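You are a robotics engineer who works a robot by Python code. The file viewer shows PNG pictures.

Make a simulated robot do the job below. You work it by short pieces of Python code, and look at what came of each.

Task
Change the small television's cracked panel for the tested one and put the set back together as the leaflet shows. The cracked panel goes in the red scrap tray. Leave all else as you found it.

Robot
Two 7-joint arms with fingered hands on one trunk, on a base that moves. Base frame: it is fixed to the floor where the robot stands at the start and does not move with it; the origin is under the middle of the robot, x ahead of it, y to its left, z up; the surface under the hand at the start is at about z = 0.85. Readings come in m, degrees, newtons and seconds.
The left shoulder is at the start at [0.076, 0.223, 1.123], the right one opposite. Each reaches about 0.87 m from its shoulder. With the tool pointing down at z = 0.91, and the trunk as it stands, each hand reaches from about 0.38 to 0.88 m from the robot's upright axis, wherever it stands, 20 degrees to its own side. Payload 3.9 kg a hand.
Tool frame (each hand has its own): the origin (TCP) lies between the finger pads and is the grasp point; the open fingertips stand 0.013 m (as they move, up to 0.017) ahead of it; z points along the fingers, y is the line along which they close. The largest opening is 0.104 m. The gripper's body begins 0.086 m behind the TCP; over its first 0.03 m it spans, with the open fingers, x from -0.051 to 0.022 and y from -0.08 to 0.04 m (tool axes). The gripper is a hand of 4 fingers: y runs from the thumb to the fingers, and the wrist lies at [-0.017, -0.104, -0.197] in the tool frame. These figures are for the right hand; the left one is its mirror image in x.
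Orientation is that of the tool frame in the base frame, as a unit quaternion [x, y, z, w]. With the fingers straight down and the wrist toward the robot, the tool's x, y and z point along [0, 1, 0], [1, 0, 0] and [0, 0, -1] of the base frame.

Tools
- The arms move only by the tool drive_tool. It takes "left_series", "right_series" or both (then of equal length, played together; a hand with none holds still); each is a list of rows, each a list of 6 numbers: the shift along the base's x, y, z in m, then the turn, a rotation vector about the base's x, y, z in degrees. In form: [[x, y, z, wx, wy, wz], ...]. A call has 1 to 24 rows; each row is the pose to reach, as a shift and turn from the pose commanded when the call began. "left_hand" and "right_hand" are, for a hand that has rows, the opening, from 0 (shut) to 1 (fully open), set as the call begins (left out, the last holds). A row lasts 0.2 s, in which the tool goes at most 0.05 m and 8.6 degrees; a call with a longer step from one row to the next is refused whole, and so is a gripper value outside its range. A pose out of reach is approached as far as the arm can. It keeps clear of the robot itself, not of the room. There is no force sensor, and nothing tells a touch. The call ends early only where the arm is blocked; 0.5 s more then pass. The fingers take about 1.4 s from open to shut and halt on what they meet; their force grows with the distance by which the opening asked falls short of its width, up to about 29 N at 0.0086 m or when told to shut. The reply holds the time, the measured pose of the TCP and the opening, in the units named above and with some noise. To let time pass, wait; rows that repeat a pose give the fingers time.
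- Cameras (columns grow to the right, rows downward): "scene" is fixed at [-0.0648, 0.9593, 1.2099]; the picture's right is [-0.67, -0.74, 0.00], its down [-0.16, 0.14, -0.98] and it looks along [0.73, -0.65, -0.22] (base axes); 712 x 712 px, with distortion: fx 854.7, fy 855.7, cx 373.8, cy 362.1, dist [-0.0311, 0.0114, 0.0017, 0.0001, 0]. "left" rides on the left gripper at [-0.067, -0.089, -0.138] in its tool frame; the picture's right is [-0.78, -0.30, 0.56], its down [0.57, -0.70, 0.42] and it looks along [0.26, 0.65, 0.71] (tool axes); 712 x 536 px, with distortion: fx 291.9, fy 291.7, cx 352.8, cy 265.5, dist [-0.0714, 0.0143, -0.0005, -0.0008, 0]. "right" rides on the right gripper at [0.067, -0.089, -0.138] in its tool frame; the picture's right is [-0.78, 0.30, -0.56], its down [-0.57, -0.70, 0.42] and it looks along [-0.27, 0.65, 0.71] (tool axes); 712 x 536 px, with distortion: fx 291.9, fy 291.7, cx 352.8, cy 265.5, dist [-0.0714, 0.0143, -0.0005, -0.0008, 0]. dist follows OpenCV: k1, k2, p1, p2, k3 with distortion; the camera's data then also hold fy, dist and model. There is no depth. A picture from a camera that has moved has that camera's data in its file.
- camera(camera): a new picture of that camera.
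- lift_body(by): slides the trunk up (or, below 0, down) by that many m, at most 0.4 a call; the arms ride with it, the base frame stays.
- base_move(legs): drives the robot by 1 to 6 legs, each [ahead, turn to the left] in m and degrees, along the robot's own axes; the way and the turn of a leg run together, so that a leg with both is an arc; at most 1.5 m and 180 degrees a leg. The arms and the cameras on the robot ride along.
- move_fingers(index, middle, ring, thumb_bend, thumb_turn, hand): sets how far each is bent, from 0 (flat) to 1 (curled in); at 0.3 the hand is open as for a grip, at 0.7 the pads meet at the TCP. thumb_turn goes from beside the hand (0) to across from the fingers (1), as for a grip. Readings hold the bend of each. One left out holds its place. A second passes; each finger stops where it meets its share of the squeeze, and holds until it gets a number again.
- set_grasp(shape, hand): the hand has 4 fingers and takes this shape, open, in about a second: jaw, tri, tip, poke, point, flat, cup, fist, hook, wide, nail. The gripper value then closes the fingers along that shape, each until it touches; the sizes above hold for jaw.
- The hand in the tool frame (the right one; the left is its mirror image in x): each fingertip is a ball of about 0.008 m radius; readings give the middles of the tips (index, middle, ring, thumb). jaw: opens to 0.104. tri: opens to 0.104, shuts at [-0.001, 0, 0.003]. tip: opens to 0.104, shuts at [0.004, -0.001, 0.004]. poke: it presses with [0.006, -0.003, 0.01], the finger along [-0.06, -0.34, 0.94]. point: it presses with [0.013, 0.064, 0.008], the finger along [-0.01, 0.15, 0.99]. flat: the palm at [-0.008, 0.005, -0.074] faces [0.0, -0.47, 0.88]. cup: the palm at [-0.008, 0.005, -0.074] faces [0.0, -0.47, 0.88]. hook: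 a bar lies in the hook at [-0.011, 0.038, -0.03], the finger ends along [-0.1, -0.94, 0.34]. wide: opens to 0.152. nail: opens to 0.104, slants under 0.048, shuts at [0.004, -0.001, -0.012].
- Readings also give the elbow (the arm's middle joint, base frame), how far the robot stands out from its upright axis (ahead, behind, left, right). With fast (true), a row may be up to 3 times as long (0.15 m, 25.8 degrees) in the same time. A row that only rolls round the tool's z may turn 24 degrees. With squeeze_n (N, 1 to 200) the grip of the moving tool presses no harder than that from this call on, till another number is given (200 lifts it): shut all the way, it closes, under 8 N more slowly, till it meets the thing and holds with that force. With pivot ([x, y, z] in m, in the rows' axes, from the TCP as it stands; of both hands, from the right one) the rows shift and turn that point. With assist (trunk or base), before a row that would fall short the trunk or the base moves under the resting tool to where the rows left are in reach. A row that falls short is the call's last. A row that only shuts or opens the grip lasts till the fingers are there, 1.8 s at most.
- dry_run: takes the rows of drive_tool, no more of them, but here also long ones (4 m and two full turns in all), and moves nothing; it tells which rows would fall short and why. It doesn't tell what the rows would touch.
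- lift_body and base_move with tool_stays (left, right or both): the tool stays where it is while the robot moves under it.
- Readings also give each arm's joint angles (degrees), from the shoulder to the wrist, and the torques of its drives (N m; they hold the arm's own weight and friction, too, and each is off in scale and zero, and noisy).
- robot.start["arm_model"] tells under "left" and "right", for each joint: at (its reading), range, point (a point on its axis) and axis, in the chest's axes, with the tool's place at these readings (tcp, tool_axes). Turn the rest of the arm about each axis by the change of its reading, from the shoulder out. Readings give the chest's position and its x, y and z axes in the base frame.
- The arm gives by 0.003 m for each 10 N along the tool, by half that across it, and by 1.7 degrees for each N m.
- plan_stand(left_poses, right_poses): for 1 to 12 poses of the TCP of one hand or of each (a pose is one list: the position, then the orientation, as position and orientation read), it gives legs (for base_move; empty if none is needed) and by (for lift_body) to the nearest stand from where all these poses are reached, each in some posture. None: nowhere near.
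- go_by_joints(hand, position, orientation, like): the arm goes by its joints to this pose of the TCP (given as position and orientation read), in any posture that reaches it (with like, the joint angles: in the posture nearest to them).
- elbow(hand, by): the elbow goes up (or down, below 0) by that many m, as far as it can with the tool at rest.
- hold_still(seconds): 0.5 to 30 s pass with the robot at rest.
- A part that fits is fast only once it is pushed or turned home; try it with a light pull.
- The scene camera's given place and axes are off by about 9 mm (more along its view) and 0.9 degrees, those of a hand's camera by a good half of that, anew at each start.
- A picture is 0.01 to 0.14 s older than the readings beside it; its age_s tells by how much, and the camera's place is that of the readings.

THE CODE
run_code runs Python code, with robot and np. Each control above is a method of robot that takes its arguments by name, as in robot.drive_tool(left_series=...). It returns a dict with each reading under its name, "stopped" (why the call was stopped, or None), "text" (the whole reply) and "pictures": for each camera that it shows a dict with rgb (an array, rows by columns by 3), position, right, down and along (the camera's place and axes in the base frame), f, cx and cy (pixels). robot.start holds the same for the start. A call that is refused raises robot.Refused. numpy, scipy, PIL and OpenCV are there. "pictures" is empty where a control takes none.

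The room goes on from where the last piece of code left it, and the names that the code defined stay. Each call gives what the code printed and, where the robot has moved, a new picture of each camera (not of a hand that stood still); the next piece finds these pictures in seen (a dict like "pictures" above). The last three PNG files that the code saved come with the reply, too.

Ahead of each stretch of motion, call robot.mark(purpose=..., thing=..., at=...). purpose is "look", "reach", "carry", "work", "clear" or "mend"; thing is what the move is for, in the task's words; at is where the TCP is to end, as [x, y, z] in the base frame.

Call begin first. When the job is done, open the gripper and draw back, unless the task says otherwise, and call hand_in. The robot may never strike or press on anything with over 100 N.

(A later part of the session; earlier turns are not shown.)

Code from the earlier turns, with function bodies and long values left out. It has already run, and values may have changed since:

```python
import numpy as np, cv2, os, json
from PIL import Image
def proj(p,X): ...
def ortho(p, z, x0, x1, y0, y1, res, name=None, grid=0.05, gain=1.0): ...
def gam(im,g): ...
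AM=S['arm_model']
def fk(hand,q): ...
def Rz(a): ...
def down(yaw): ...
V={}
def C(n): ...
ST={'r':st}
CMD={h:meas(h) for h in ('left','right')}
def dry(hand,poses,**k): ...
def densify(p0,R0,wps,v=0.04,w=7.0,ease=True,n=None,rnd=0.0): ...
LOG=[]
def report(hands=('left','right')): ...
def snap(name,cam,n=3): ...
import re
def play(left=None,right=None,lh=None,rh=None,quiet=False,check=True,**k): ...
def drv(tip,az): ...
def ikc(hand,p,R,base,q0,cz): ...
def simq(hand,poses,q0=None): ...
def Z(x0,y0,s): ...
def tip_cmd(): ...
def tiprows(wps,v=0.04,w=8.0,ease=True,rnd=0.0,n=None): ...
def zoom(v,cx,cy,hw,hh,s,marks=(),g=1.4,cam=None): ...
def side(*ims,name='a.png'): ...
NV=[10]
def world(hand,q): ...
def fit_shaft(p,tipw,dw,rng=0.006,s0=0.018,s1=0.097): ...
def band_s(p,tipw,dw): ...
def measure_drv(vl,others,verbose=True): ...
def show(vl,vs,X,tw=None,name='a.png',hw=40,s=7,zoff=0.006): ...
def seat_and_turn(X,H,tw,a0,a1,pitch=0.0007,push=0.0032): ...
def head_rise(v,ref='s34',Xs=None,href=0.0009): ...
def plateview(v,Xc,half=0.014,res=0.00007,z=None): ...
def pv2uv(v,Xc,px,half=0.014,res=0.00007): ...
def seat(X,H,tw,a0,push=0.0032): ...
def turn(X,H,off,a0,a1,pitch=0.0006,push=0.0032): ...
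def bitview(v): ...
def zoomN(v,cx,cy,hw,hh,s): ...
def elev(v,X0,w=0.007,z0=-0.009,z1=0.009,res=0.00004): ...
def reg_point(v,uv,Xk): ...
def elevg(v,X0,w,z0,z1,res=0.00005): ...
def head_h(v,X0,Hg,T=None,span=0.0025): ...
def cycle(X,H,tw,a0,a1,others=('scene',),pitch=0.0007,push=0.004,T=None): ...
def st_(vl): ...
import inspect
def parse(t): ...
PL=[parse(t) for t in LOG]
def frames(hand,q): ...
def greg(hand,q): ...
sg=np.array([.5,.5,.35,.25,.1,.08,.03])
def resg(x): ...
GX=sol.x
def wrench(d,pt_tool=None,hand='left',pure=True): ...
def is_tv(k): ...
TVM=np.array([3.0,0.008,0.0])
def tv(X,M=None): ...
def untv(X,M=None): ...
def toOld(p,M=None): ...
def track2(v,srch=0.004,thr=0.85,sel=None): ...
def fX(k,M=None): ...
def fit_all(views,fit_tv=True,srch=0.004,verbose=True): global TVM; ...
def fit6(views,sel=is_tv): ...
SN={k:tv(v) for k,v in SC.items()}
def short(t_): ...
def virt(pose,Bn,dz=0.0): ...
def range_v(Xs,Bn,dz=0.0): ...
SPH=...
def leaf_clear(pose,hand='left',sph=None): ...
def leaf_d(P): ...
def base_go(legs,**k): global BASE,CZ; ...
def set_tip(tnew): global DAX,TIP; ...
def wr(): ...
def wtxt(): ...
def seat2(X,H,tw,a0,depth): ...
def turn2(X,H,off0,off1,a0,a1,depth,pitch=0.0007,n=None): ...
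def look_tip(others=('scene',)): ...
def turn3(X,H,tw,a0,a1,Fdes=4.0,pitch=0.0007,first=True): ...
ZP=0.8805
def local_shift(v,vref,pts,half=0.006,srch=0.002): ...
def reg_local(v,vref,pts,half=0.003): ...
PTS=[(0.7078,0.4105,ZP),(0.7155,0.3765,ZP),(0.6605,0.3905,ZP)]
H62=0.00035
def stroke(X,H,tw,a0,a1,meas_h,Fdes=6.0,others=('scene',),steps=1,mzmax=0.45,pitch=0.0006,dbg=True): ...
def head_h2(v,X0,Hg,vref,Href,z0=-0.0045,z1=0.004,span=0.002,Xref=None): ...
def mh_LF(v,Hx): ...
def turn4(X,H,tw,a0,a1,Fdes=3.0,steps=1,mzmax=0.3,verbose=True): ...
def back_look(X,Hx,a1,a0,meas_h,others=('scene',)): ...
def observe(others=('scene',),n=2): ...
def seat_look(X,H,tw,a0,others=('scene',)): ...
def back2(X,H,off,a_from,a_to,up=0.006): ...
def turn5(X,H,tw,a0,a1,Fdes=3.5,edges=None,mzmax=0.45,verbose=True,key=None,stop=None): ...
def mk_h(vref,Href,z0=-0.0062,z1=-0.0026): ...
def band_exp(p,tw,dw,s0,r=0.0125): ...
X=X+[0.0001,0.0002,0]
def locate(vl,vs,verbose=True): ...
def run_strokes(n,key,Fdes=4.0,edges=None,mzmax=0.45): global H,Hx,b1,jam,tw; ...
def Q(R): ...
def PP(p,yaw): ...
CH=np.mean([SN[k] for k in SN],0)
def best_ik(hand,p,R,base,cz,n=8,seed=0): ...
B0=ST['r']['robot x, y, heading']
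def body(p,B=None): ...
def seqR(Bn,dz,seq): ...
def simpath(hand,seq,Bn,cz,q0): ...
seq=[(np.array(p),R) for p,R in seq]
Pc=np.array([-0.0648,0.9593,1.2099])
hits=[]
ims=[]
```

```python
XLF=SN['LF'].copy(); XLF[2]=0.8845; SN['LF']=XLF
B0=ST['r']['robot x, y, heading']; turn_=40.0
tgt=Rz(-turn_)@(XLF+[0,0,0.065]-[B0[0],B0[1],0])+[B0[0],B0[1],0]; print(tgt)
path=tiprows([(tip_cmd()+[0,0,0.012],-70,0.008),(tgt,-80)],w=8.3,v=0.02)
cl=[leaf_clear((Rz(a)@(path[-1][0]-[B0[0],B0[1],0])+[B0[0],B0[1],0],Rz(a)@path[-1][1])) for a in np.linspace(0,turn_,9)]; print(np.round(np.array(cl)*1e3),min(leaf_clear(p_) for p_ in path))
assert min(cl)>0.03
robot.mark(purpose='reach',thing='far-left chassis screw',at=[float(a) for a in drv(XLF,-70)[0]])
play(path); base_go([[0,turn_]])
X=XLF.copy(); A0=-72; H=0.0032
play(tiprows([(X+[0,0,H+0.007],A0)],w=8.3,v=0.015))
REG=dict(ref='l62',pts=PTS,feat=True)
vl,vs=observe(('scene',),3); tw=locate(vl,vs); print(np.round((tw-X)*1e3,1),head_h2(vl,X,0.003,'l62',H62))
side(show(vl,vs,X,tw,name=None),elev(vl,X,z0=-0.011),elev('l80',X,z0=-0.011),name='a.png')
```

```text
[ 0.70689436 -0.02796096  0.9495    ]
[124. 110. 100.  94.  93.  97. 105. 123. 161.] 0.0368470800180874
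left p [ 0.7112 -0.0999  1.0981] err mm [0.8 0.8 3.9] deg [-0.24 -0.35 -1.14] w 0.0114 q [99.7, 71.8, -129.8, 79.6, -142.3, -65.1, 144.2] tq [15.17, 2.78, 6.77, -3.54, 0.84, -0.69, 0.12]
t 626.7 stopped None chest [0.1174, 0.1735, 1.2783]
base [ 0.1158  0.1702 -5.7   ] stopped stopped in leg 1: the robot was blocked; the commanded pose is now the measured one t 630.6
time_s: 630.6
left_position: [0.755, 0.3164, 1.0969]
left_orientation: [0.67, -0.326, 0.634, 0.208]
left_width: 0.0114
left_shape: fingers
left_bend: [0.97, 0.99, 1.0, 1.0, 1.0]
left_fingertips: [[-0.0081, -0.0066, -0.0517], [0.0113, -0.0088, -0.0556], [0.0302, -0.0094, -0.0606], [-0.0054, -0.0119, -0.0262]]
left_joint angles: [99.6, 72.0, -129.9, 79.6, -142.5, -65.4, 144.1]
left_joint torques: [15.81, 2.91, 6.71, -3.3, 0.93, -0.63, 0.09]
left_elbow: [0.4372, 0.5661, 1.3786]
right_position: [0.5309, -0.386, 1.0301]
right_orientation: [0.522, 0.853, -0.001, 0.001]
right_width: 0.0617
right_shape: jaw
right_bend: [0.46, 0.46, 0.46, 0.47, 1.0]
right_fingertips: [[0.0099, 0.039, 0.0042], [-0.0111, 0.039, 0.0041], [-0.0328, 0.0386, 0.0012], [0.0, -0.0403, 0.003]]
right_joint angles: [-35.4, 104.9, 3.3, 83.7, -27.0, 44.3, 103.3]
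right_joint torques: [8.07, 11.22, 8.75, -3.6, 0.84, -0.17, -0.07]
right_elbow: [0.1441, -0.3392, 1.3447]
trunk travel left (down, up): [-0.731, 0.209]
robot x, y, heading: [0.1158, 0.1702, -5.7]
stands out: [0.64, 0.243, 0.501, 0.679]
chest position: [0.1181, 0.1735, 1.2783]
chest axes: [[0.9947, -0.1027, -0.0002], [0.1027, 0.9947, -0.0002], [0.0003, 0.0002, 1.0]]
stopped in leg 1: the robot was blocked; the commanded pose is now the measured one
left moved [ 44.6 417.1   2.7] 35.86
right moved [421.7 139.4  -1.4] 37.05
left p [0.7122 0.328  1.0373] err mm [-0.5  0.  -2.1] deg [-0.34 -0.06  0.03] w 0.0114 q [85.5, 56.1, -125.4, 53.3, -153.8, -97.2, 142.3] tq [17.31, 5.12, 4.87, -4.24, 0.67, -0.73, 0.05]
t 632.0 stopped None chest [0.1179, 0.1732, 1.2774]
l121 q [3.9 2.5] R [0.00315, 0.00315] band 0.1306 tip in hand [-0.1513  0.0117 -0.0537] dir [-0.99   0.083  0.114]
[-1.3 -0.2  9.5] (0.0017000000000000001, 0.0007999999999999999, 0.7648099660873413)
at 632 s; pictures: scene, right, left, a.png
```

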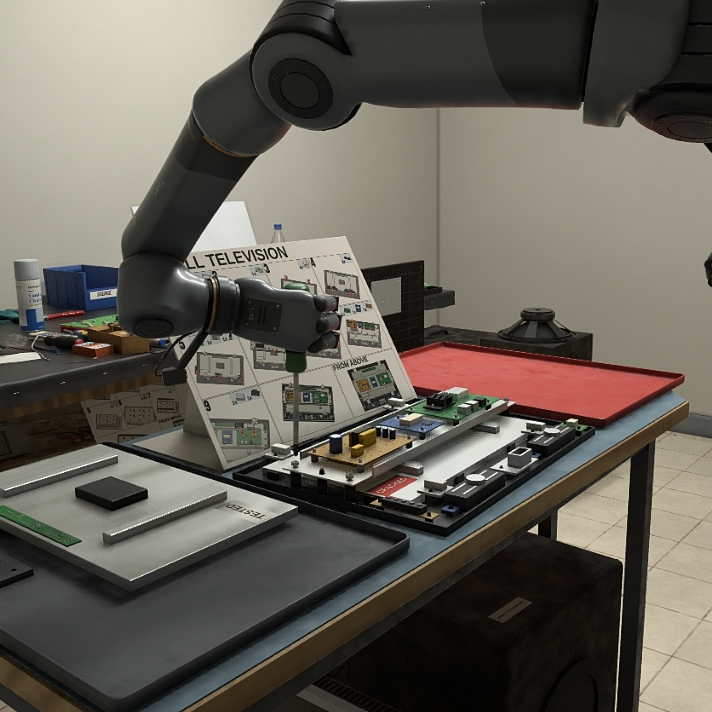

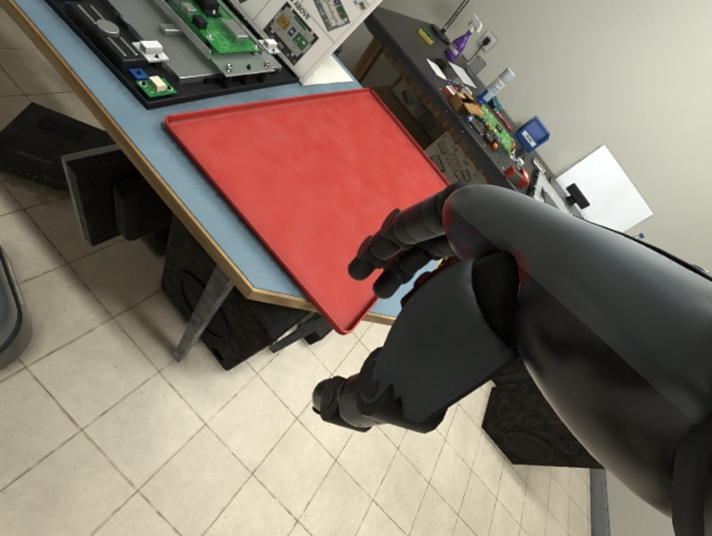

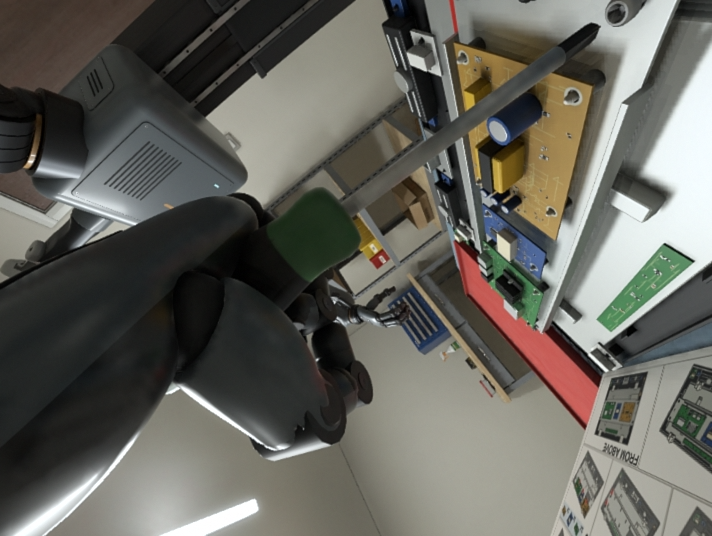

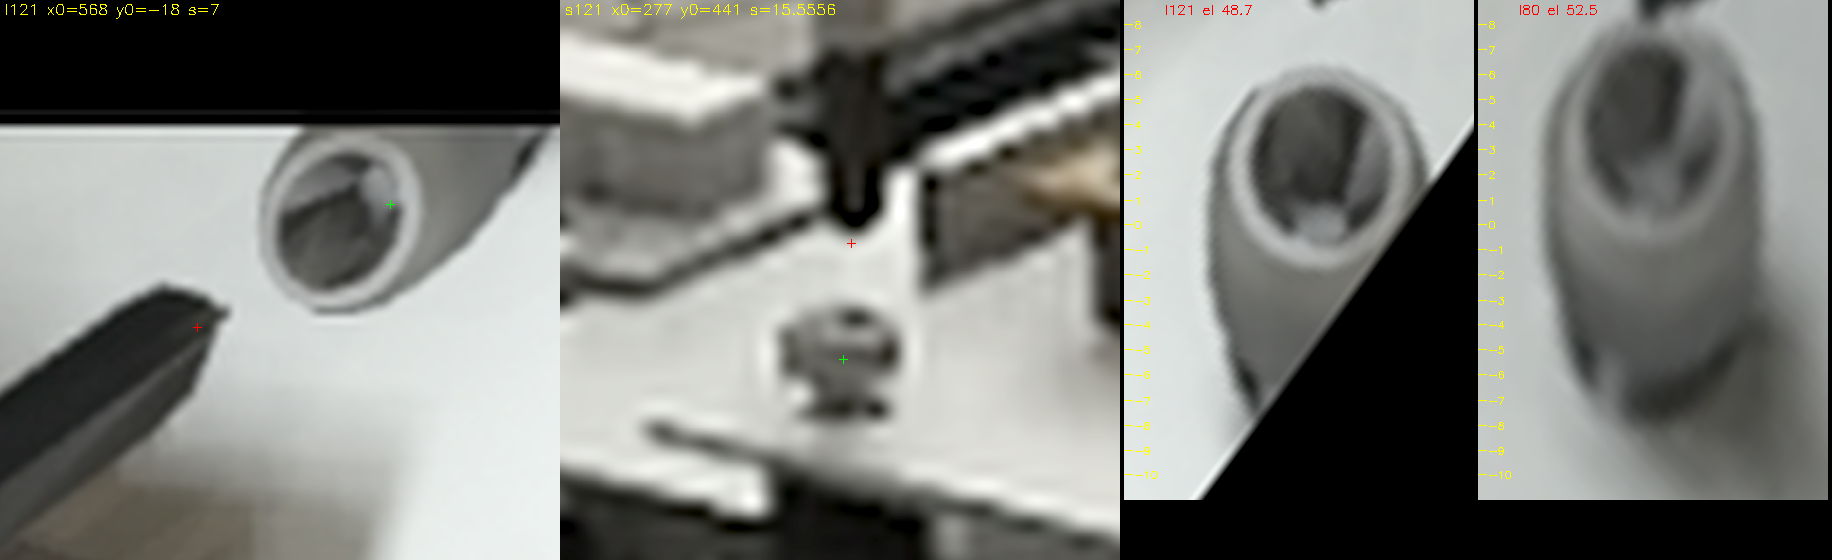

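```python
snap('r121','right',3)
d=np.abs(V['s121']['f32']-V['s120']['f32']).mean(2); Image.fromarray(np.clip(d*6,0,255).astype(np.uint8)).save('a.png')
ims=[ortho(C(v),z,0.1,0.8,-0.1,0.85,0.0016,grid=0.1,gain=2.0) for v,z in(('r121',0.0),('r55',0.0),('l0',0.0))]
side(*ims,name='b.png')
side(zoom('r121',90,220,90,150,3,g=2.2),zoom('r55',70,220,70,150,3,g=2.2),zoom('l0',560,420,150,115,3,g=2.2),name='c.png')
```

```text
at 632 s; pictures: a.png, b.png, c.png
```

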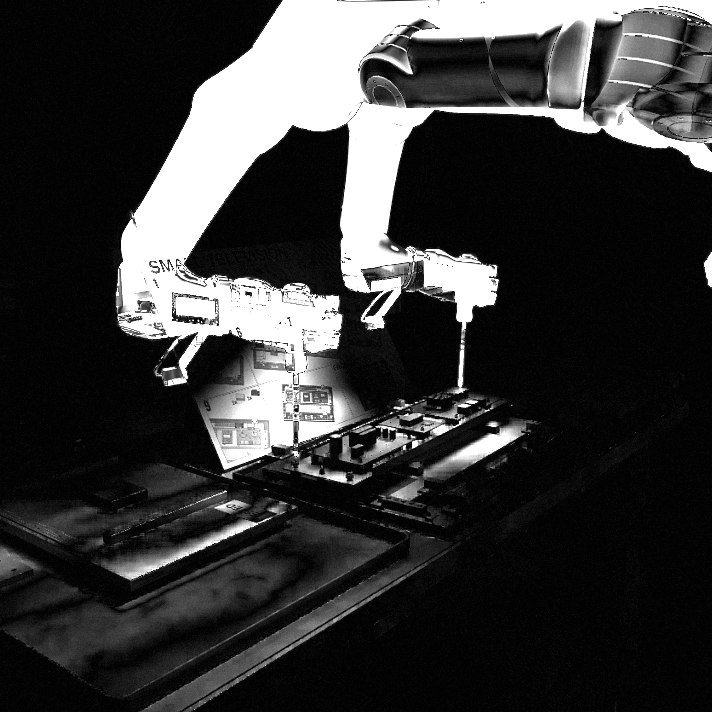

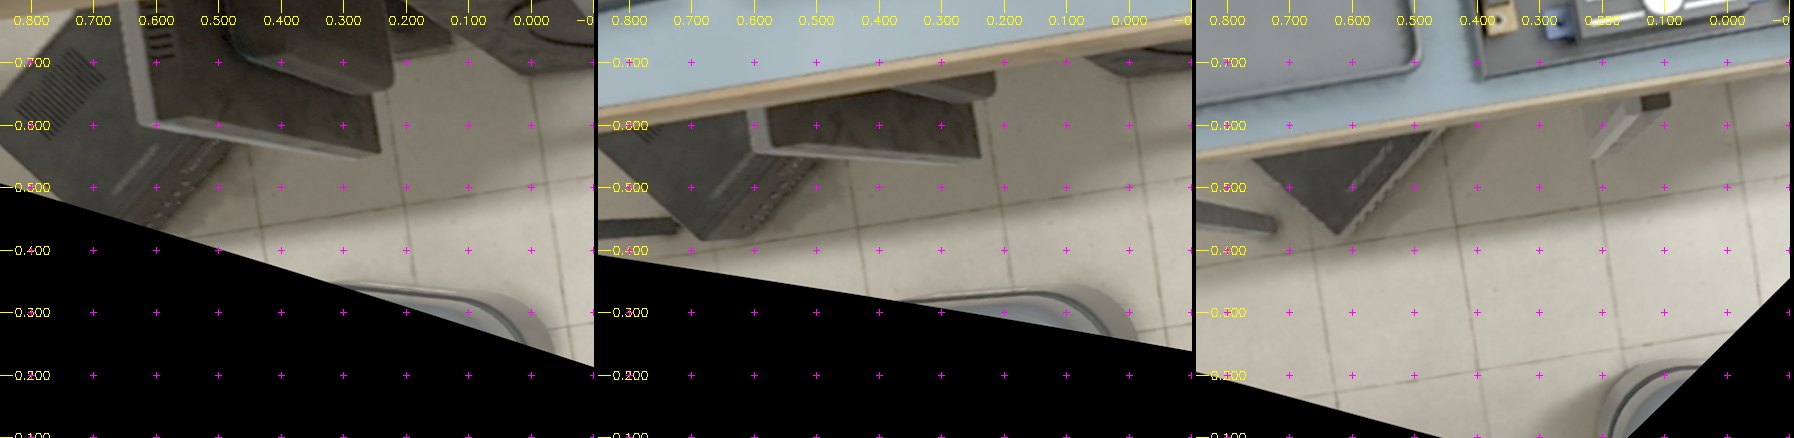

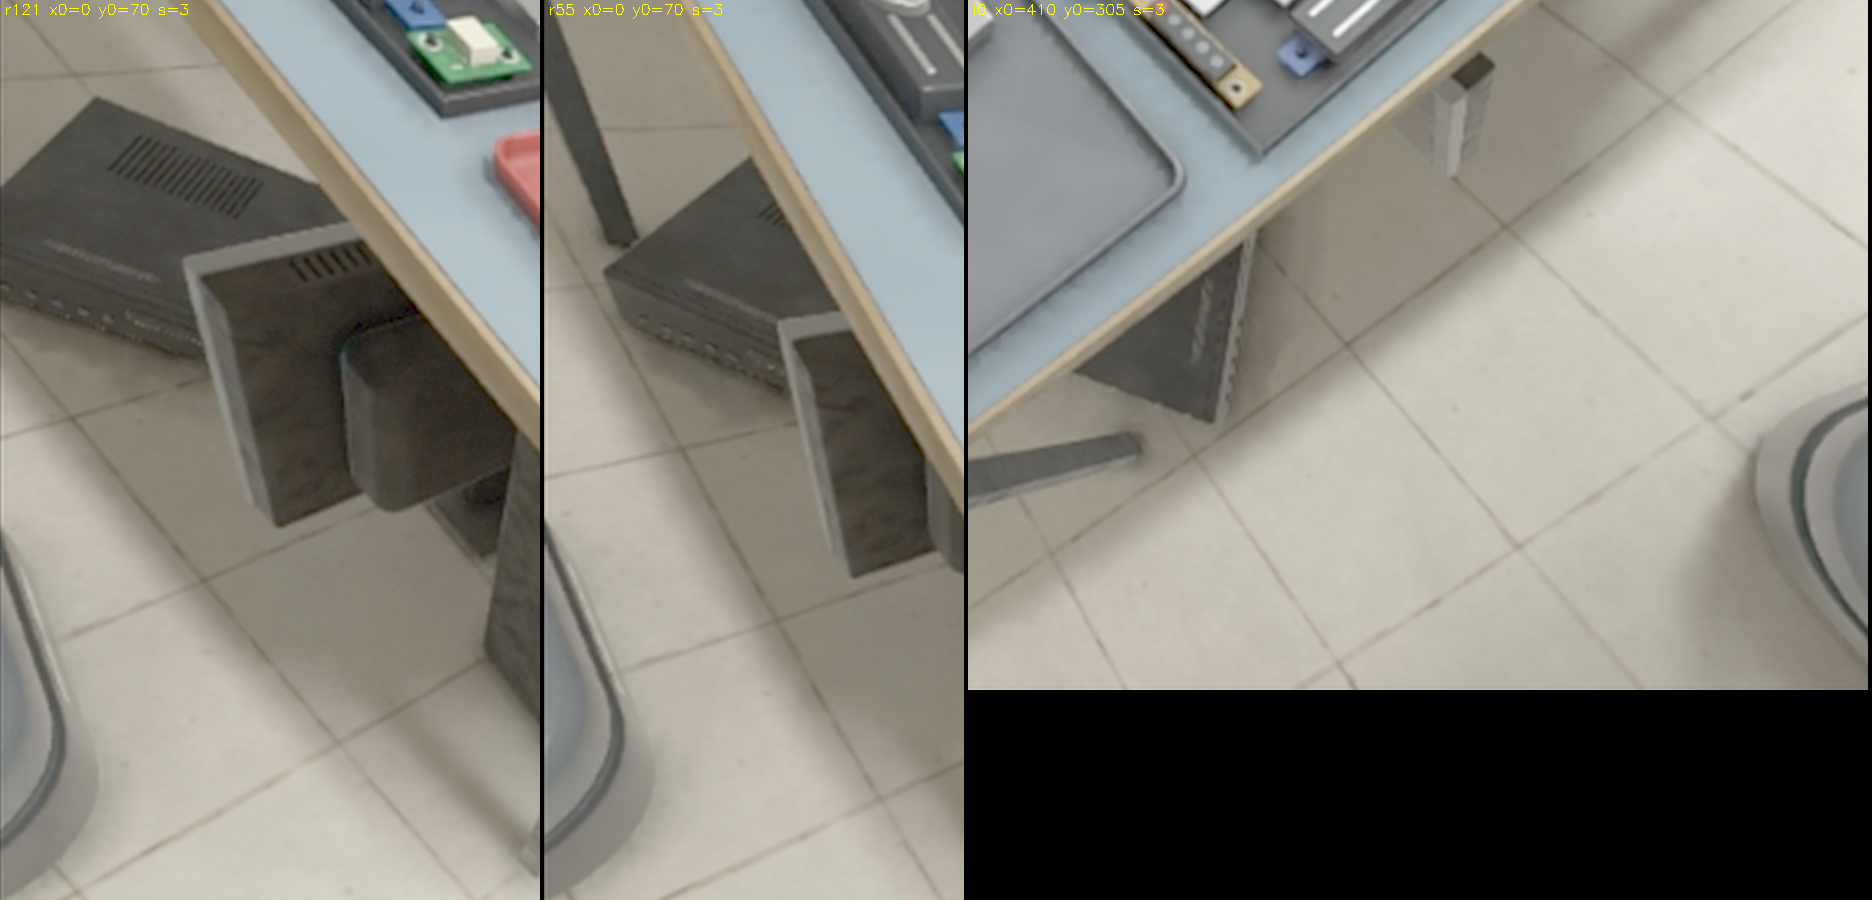

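```python
src=inspect.getsource(base_go).replace("    return rr","    if rr['stopped'] or 'cut short' in rr['text']: raise RuntimeError('base ended early')\n    return rr"); exec(src)
reg_point('l121',Z(568,-18,7)(338,221),X+[0,0,0.0036]); tw=locate('l121',['s121']); print(np.round((tw-X)*1e3,1))
REG=dict(ref='l121',pts=[(0.6975,0.3735,ZP),(0.7155,0.3765,ZP)],feat=True)
print(dry('left',[drv(X,a) for a in np.linspace(A0,70,12)])[:60])
robot.mark(purpose='work',thing='far-left chassis screw',at=[float(a) for a in drv(X,70)[0]])
t1=seat_look(X,H,tw,A0); Hx,b1,jam=turn5(X,H,t1,A0,75,3.0,edges=[0],key='LF2',mzmax=0.35); print(jam,b1)
vl,vs,t2=look_tip(); print(np.round((t2-X)*1e3,1))
side(elev(vl,X,z0=-0.011),elev('s80',X,z0=-0.011),elev('s121',X,z0=-0.011),elev(vs[0],X,z0=-0.011),name='a.png')
```

```text
l121 q [3.8 2.5] R [0.00315, 0.00315] band 0.1300 tip in hand [-0.1516  0.0113 -0.054 ] dir [-0.99   0.084  0.113]
[-0.6 -0.8  9.9]
every row is in reach
left fingertips at the last pose, as n
seat [-0.1 -0.5 -2.7] F [ 0.1 -0.7  4.7] Mz -0.01
0: F [0.4 0.3 3. ] Mz 0.13 | 75: F [0.3 0.1 0.1] Mz -0.05
False 75
[-0.2 -0.6  0.3]
at 637 s; pictures: scene, left, a.png
```

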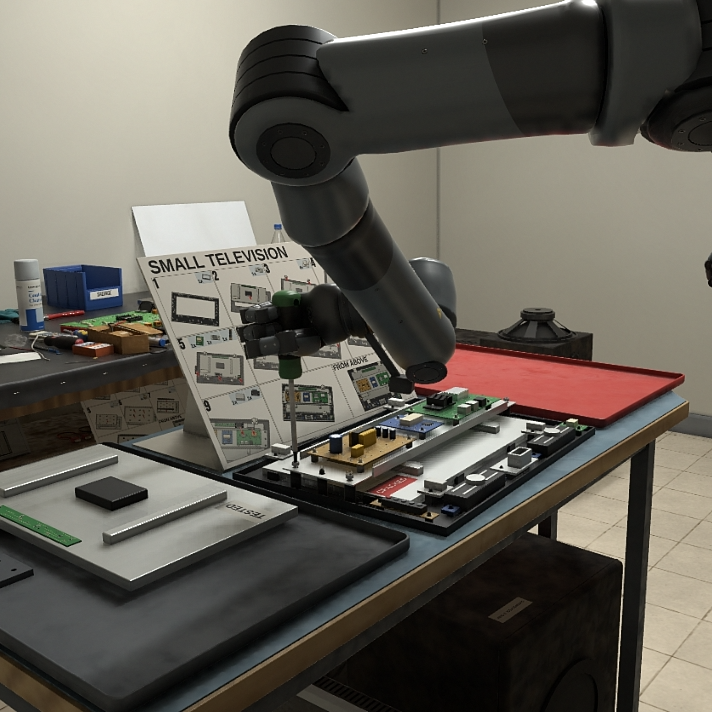

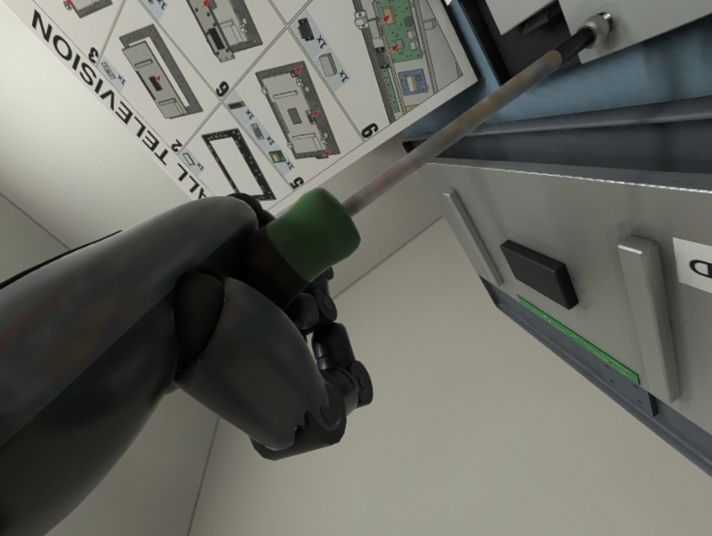

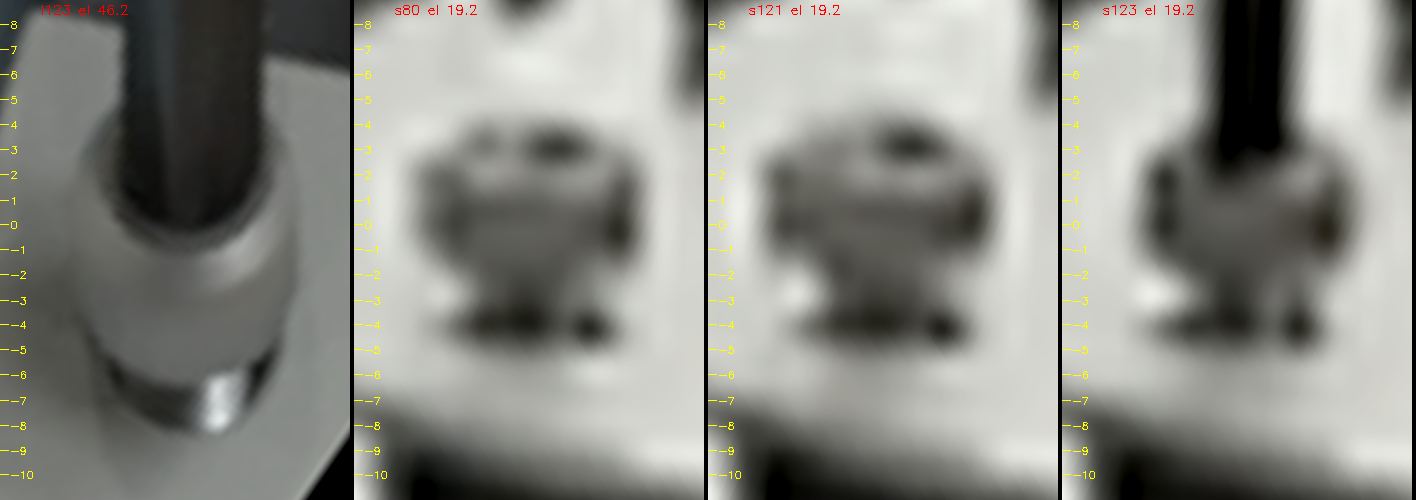

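```python
B0=ST['r']['robot x, y, heading']; P=body((0.45,0.47,1.16)); t0=tip_cmd()
path=tiprows([(t0+[0,0,0.006],73,0.004),(t0+[0,0,0.03],70,0.012),(t0+[-0.02,0.03,0.10],58),(P,B0[2]+27)],w=7,v=0.04,rnd=0.6)
robot.mark(purpose='clear',thing='screwdriver',at=[float(a) for a in path[-1][0]])
play(path)
robot.mark(purpose='reach',thing='chassis',at=[float(CH[0]),float(CH[1]),0.885])
base_go([[0,34]])
snap('l124','left',2); snap('r124','right',3); snap('s124','scene',3); NV[0]=124; fit_all(['r124','s124'],fit_tv=False)
```

```text
left p [0.6812 0.6104 1.3039] err mm [ 0.4 -0.5 -0.1] deg [ 0.01 -0.3   0.03] w 0.0115 q [121.0, 144.5, -122.3, 116.2, -44.1, 20.6, 39.2] tq [3.63, -6.43, 9.42, 0.53, 0.81, -0.8, 0.12]
t 640.7 stopped None chest [0.116, 0.1728, 1.276]
base [ 0.1183  0.1687 27.2   ] stopped None t 642.9
left moved [-329.2  237.6   -1.2] 33.2
right moved [239.9 317.1   0.4] 33.02
r124 tv 28 med 0.63 static 47 med 0.12 (array([-0.4, -1.2,  0.1]), array([-0.02,  0.1 , -0.04]))
s124 tv 26 med 0.58 static 64 med 0.16 
TVM [ 2.6222  0.0097 -0.003 ]
at 643 s; pictures: scene, right, left
```

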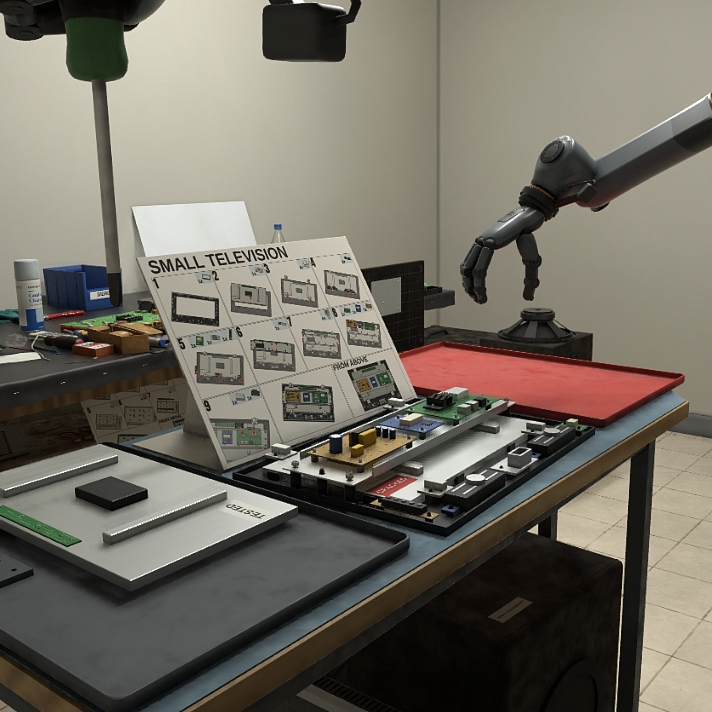

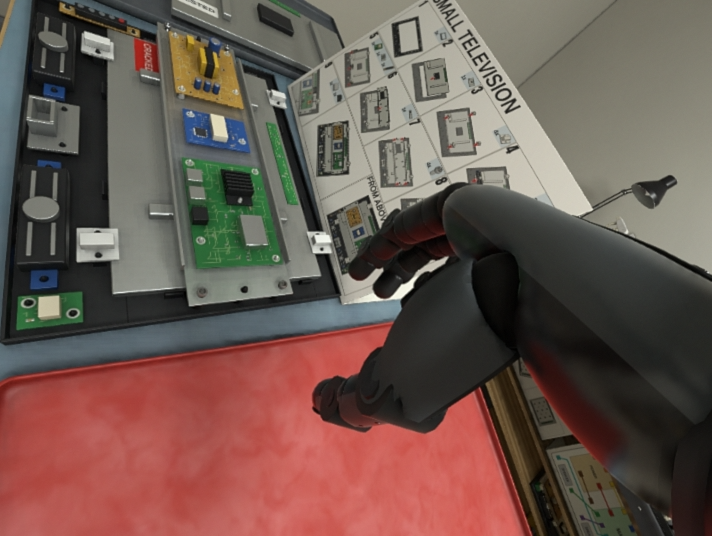

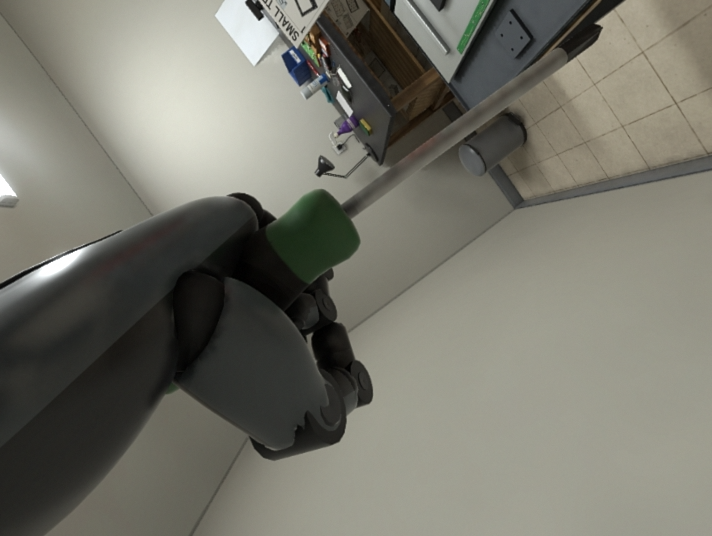

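```python
FRM={'new':(np.array([CH[0],CH[1],0]),12.9)}
FRM['old']=(untv([CH[0],CH[1],0]),12.9-TVM[0]); print(FRM)
def W(u,v,z,fr='new'):
    o,a=FRM[fr] if isinstance(fr,str) else fr; return o+Rz(a)@np.array([u,v,z])
def L(P,fr='new'):
    o,a=FRM[fr] if isinstance(fr,str) else fr; return (np.array(P)-o)@Rz(a)
def inF(v,fr='new'):
    o,a=FRM[fr] if isinstance(fr,str) else fr; p=dict(C(v)); p['position']=L(p['position'],fr)
    for k in('right','down','along'): p[k]=p[k]@Rz(a)
    return p
ims=[ortho(inF('r124'),0.889,-0.2,0.16,-0.23,0.23,0.0005,grid=0.02,gain=1.3),ortho(inF('r1','old'),0.889,-0.2,0.16,-0.23,0.23,0.0005,grid=0.02,gain=1.3)]
side(*ims,name='a.png')
side(zoom('r124',240,240,110,75,8,g=1.4),name='b.png')
print(inF('r124')['position'],inF('r1','old')['position'],inF('r0','old')['position'],inF('r2','old')['position'])
```

```text
{'new': (array([0.7038961 , 0.19904465, 0.        ]), 12.9), 'old': (array([0.69427845, 0.20096119, 0.        ]), np.float64(10.27778916050012))}
[-0.0957303  -0.29198941  1.16076645] [-0.14545315  0.08668816  1.20817155] [-0.29074239 -0.09567848  1.20942711] [-0.23195802 -0.23056008  1.19937673]
at 643 s; pictures: a.png, b.png
```

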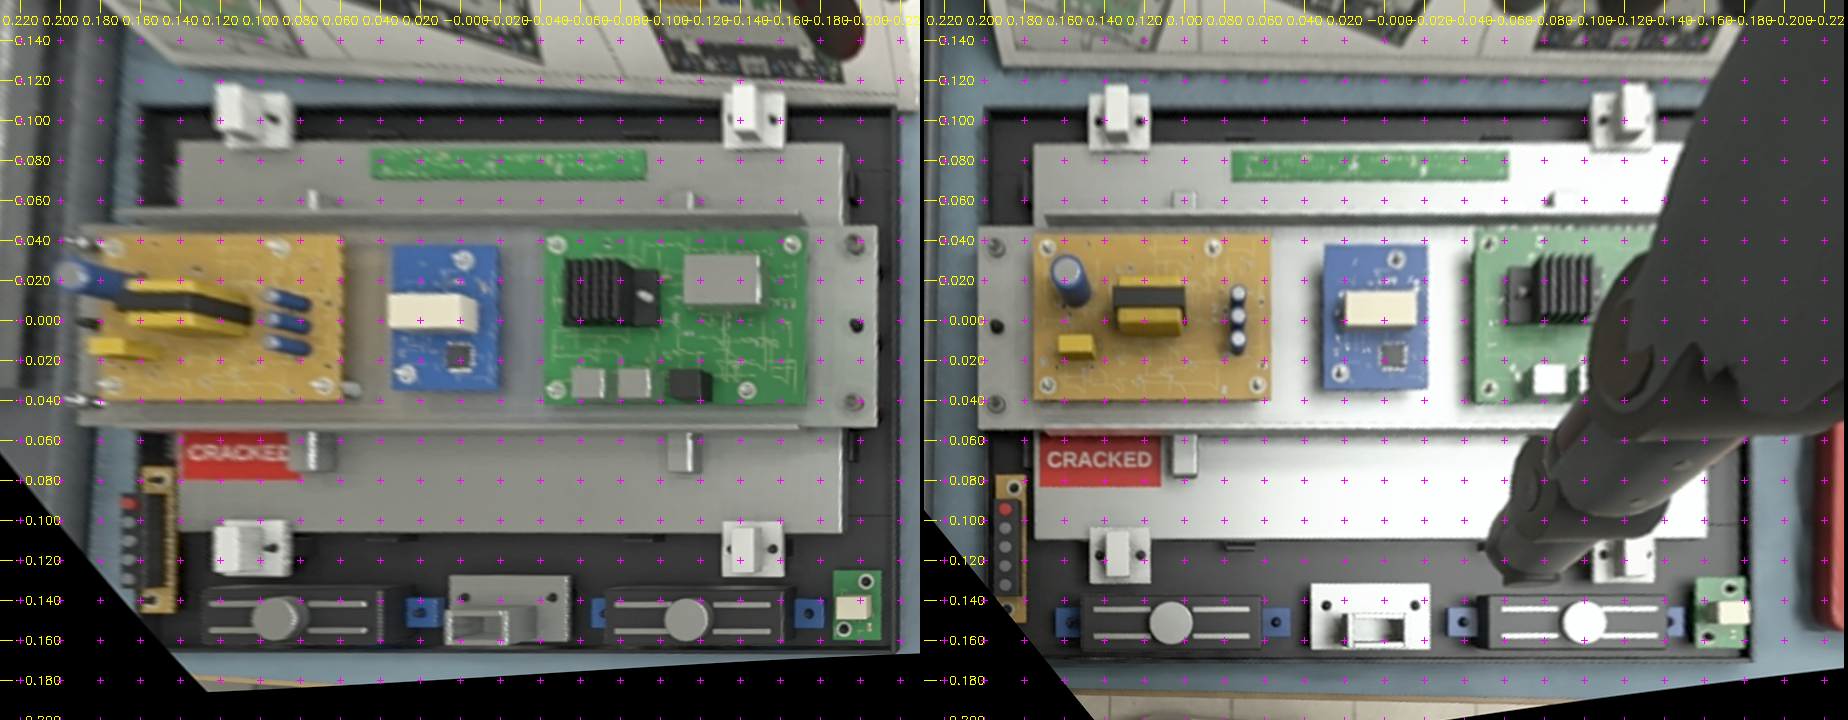

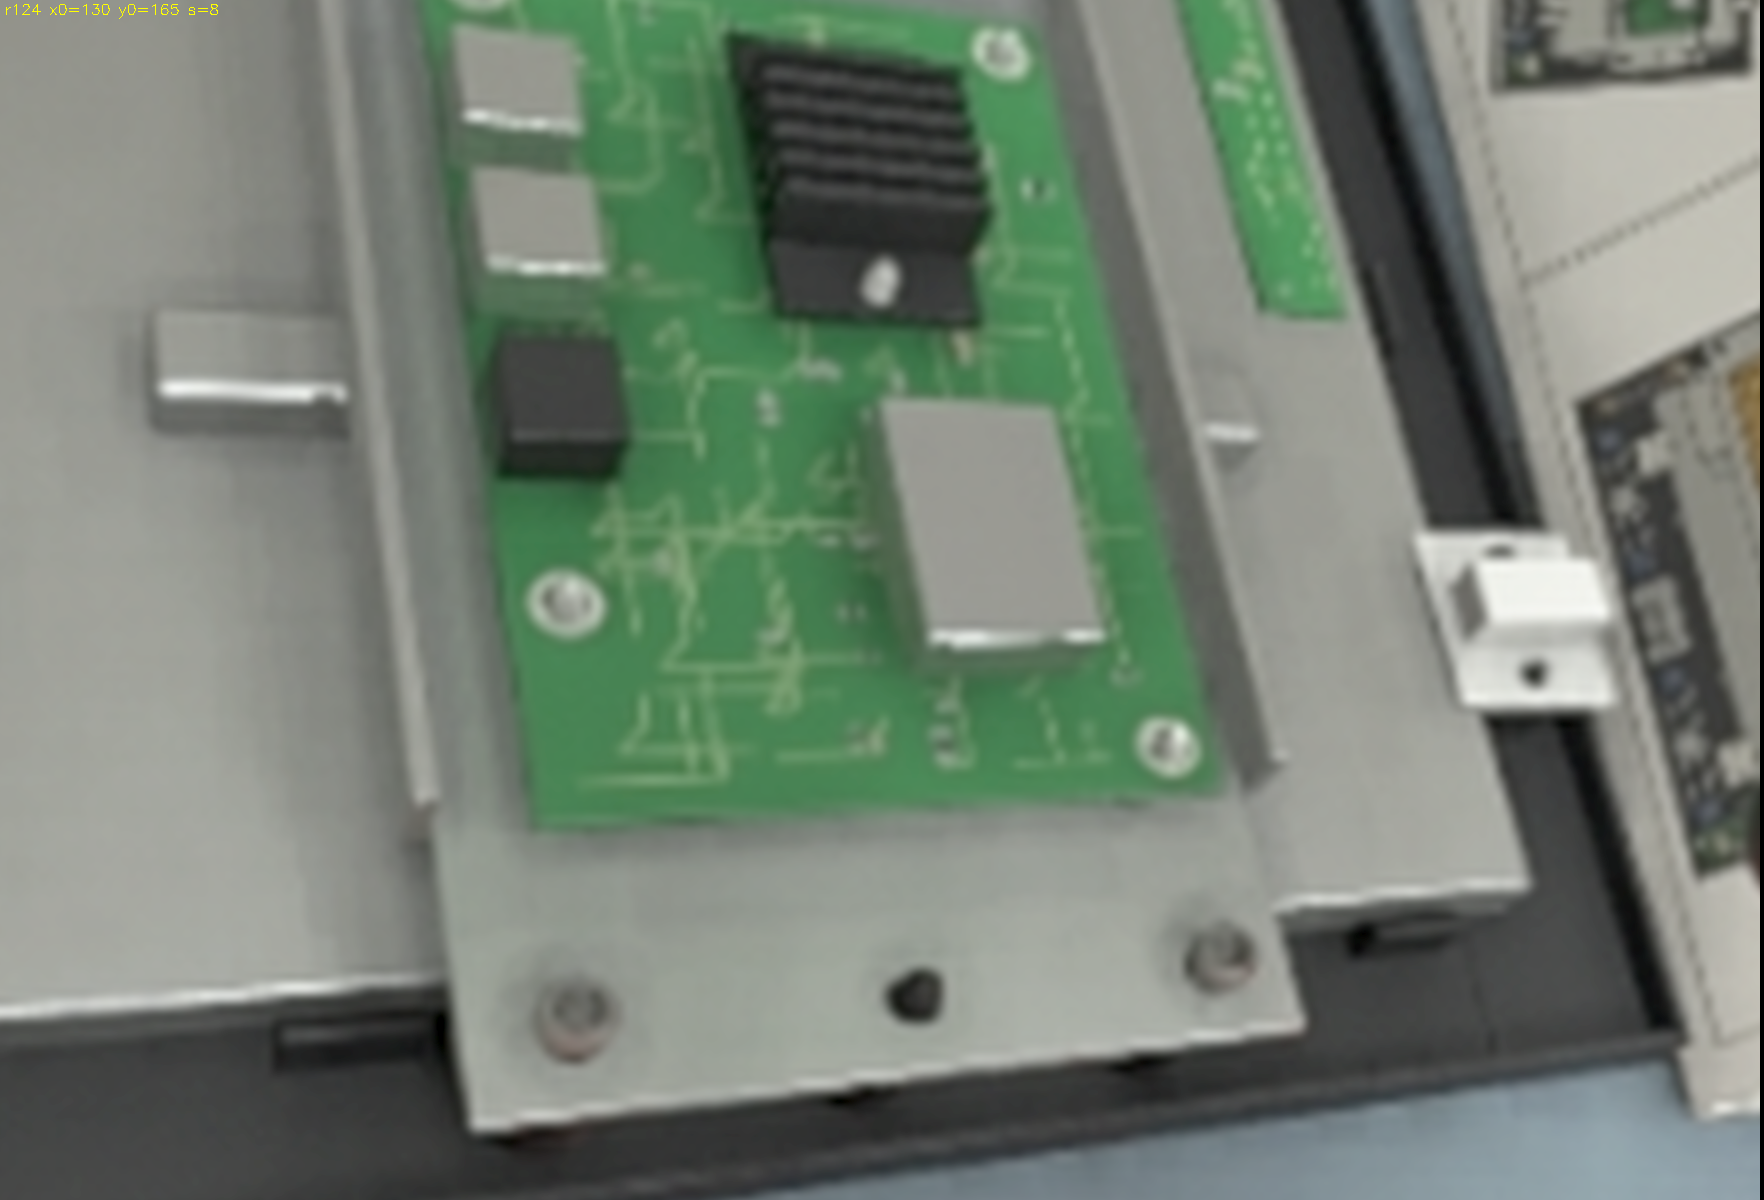

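```python
q=PL[0]['left_joint angles']; print(fk('left',q)[0],fk('right',q)[0])
PL=[parse(t) for t in LOG]; seenq=[]
for d in PL+[parse(robot.start['text'])]:
    if 'right_joint angles' in d:
        q=np.array(d['right_joint angles']); seenq.append((q,np.array(d['right_joint torques'])-greg('left',q)@GX[:28]))
grp=[]
for q,e in seenq:
    for g in grp:
        if np.abs(g[0]-q).max()<5: g[1].append(e); break
    else: grp.append([q,[e]])
for q,es in grp: print(np.round(q),len(es),np.round(np.mean(es,0),2),np.round(np.std(es,0),2))
BR=np.mean([np.mean(es,0) for q,es in grp],0)
def teR(d=None):
    d=d or ST['r']; q=d['right_joint angles']; return np.array(d['right_joint torques'])-greg('left',q)@GX[:28]
TARE=[BR.copy()]
def tare(): TARE[0]=teR()
def wrR(d=None,pt_tool=(0,0,0),cols=(0,1,2)):
    d=d or ST['r']; q=d['right_joint angles']; te=teR(d)-TARE[0]; fr,pt,Rt=frames('right',q); X_=pt+Rt@np.array(pt_tool,float)
    J=np.array([np.r_[np.cross(A,X_-P),A] for P,A,_ in fr]); cols=list(cols)
    W_=np.linalg.lstsq(J[:,cols]/sg[:,None],-te/sg,rcond=None)[0]; out=np.zeros(6); out[cols]=W_; Rb=Rz(d['robot x, y, heading'][2])
    return np.r_[Rb@out[:3],Rb@out[3:]]
B0=ST['r']['robot x, y, heading']; CZ=ST['r']['chest position'][2]; BASE=tuple(B0)
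seq=[(W(-0.03,-0.03,1.0),down(13)),(W(0,0,0.882),down(13)),(W(-0.015,0,0.96),down(13)),(np.array((0.56,0.36,0.96)),down(12)),(np.array((0.51,0.59,0.95)),down(9)),(np.array((0.51,0.59,0.869)),down(9))]
for q0 in([8,28,-11,127,8,-97,40],[66,71,-106,116,19,-53,110],[40,60,-70,115,10,-60,85]):
    print(simpath('right',seq,B0,CZ,q0))
```

```text
[ 0.62275887  0.50069124 -0.06438213] [ 0.62289308 -0.50092229 -0.06459042]
[   5.   86.   23.  112.  -88.   80. -172.] 12 [ 1.04  0.63  0.62 -1.06 -0.16  0.02 -0.02] [0.22 0.42 0.2  0.34 0.04 0.03 0.05]
[ 37.  28. -64.  87. -35.  33. -13.] 8 [ 1.12  0.21  0.93 -0.52 -0.12 -0.01 -0.05] [0.5  0.37 0.37 0.41 0.06 0.06 0.04]
[-43.  98.  15.  82. -36.  48. 107.] 52 [ 1.44  0.51  0.8  -0.74 -0.15  0.06 -0.  ] [0.43 0.47 0.3  0.32 0.07 0.06 0.05]
[-35. 104.   3.  84. -27.  44. 103.] 114 [ 1.52  0.62  0.68 -0.74 -0.12  0.05 -0.02] [0.4  0.41 0.29 0.32 0.05 0.06 0.05]
[  90.   53.  -54.  106. -110.   96. -112.] 1 [ 0.62  0.72  0.55 -1.32 -0.21 -0.07  0.01] [0. 0. 0. 0. 0. 0. 0.]
(10, [[2, 28, -14, 130, 7, -94, 40], [1, 26, -22, 112, -1, -75, 45], [3, 17, -15, 122, -4, -88, 34], [10, 3, -44, 114, -24, -99, 55], [54, -12, -62, 64, 6, -95, 92], [54, -13, -73, 53, 11, -84, 99]])
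(12, [[70, 94, -97, 138, 32, -58, 98], [56, 74, -96, 118, 19, -56, 105], [60, 83, -90, 130, 28, -61, 100], [67, 47, -91, 126, 31, -90, 116], [86, 0, -94, 73, 52, -83, 117], [78, -6, -101, 61, 47, -76, 118]])
(14, [[19, 81, -41, 136, 31, -72, 81], [21, 62, -54, 116, 15, -66, 81], [22, 68, -47, 128, 24, -74, 79], [53, 43, -79, 124, 23, -96, 106], [88, 1, -97, 74, 55, -82, 119], [79, -6, -102, 62, 49, -75, 119]])
at 643 s; pictures: none, as the robot has not moved
```

```python
B0=ST['r']['robot x, y, heading']; CZ=ST['r']['chest position'][2]; BASE=tuple(B0)
SPHR={'wrist':(np.array([0.017,-0.104,-0.197]),0.05),'cam':(np.array([-0.067,-0.089,-0.138]),0.035),'palm':(np.array([0.01,0,-0.09]),0.05),'fing':(np.array([0.012,0.07,-0.005]),0.035),'thumb':(np.array([0,-0.07,-0.005]),0.02)}
Pt=W(-0.005,-0.01,0.985); q0=np.array(ST['r']['right_joint angles']); qt=np.array([21,62,-54,116,15,-66,81.])
for _ in range(3): e,qt=ikc('right',Pt,down(13),BASE,qt,CZ)
print(e,np.round(qt))
tr=[world('right',q0+(qt-q0)*s_)[:2] for s_ in np.linspace(0,1,11)]
for p,R in tr: print(np.round(p,3),round(leaf_clear((p,R),'right',SPHR)*1e3))
assert min(leaf_clear(x,'right',SPHR) for x in tr)>0.03 and min(p[2] for p,R in tr)>0.95
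def other(rr):
    ST['r']=rr; LOG.append(rr['text'])
    if rr['stopped']: print(rr['text']); raise RuntimeError('stopped')
    return rr
robot.mark(purpose='reach',thing='chassis',at=[float(a) for a in W(0,0,0.882)])
other(robot.go_by_joints(hand='right',position=[float(a) for a in Pt],orientation=Q(down(13)),like=[float(a) for a in qt])); CMD['right']=(Pt,down(13))
other(robot.set_grasp(shape='wide',hand='right')); report(['right']); print(ST['r']['right_fingertips'],ST['r']['right_bend'])
```

```text
3.7425947960397213e-06 [ 23.  71. -43. 129.  29. -75.  77.]
[ 0.772 -0.074  1.03 ] 97
[ 0.799 -0.042  1.035] 72
[ 0.822 -0.015  1.042] 54
[0.839 0.009 1.046] 40
[0.849 0.032 1.046] 29
[0.85  0.055 1.041] 21
[0.842 0.08  1.031] 17
[0.822 0.108 1.017] 19
[0.792 0.138 1.003] 30
[0.75  0.166 0.992] 51
[0.701 0.188 0.985] 82
Traceback (most recent call last):
  File "code158", line 8, in <module>
    assert min(leaf_clear(x,'right',SPHR) for x in tr)>0.03 and min(p[2] for p,R in tr)>0.95
           ^^^^^^^^^^^^^^^^^^^^^^^^^^^^^^^^^^^^^^^^^^^^^^^^^^^^^^^^^^^^^^^^^^^^^^^^^^^^^^^^^
AssertionError
at 643 s; pictures: none, as the robot has not moved
```

```python
res_=[]
for uv in((-0.06,-0.04),(-0.09,-0.06),(-0.10,-0.12),(-0.05,-0.14)):
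    for seed in([21,62,-54,116,15,-66,81],[2,60,-14,130,20,-80,60],[-10,85,-10,130,30,-70,75]):
        Pt=W(uv[0],uv[1],1.0); qt=np.array(seed,float)
        for _ in range(3): e,qt=ikc('right',Pt,down(18),BASE,qt,CZ)
        if e>0.05: continue
        tr=[world('right',q0+(qt-q0)*s_)[:2] for s_ in np.linspace(0,1,11)]
        rg=np.array(AM['right']['range']); print(uv,np.round(qt),'margin',int(np.minimum(qt-rg[:,0],rg[:,1]-qt).min()),'leaf',round(min(leaf_clear(x,'right',SPHR) for x in tr)*1e3),'zmin %.3f'%min(p[2] for p,R in tr),'len %.2f'%sum(np.linalg.norm(a[0]-b[0]) for a,b in zip(tr[:-1],tr[1:])))
for path in([(W(-0.01,-0.1,0.99),down(35)),(W(0,0,0.94),down(13)),(W(0,0,0.882),down(13))],[(W(0.0,-0.15,0.97),down(20)),(W(0,0,0.94),down(13)),(W(0,0,0.882),down(13))]):
    print(dry('right',densify(*CMD['right'],path,n=20))[:330])
```

```text
(-0.06, -0.04) [ -1.  66. -21. 140.  26. -77.  64.] margin 4 leaf 48 zmin 1.000 len 0.34
(-0.06, -0.04) [ -4.  51. -16. 139.  20. -85.  52.] margin 5 leaf 43 zmin 0.997 len 0.34
(-0.06, -0.04) [ -1.  68. -21. 140.  26. -77.  65.] margin 4 leaf 49 zmin 1.000 len 0.34
(-0.09, -0.06) [-11.  21.  -8. 142.   5. -93.  26.] margin 2 leaf 49 zmin 0.986 len 0.32
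(-0.09, -0.06) [-11.  21.  -8. 142.   5. -93.  26.] margin 2 leaf 49 zmin 0.986 len 0.32
(-0.09, -0.06) [-11.  21.  -8. 142.   5. -93.  26.] margin 2 leaf 49 zmin 0.986 len 0.32
(-0.1, -0.12) [ -8.  -6.  10. 142.  -2. -97.  -6.] margin 2 leaf 62 zmin 0.999 len 0.34
(-0.1, -0.12) [ -8.  -6.  10. 142.  -2. -97.  -6.] margin 2 leaf 62 zmin 0.999 len 0.34
(-0.05, -0.14) [-22.  67.   4. 137.  36. -66.  49.] margin 7 leaf 59 zmin 1.000 len 0.27
(-0.05, -0.14) [-21.  62.   4. 137.  34. -70.  45.] margin 7 leaf 57 zmin 1.000 len 0.28
(-0.05, -0.14) [-26.  78.   4. 137.  37. -59.  57.] margin 7 leaf 63 zmin 1.000 len 0.27
right hand would fall short: row 16, 17, 18, 19, 20 (row 16: joint 1, 2 at its end (1 is at the shoulder); short by 0.011 m and 2.0 degrees; another posture of the arm reaches the last pose; with assist the robot looks for a place from which the rows are in reach)
right fingertips at the last pose, as now bent (base frame): [[0.
right hand would fall short: row 16, 17, 18, 19, 20 (row 16: joint 1, 2 at its end (1 is at the shoulder); short by 0.003 m and 0.0 degrees; another posture of the arm reaches the last pose; with assist the robot looks for a place from which the rows are in reach)
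right fingertips at the last pose, as now bent (base frame): [[0.
at 643 s; pictures: scene
```

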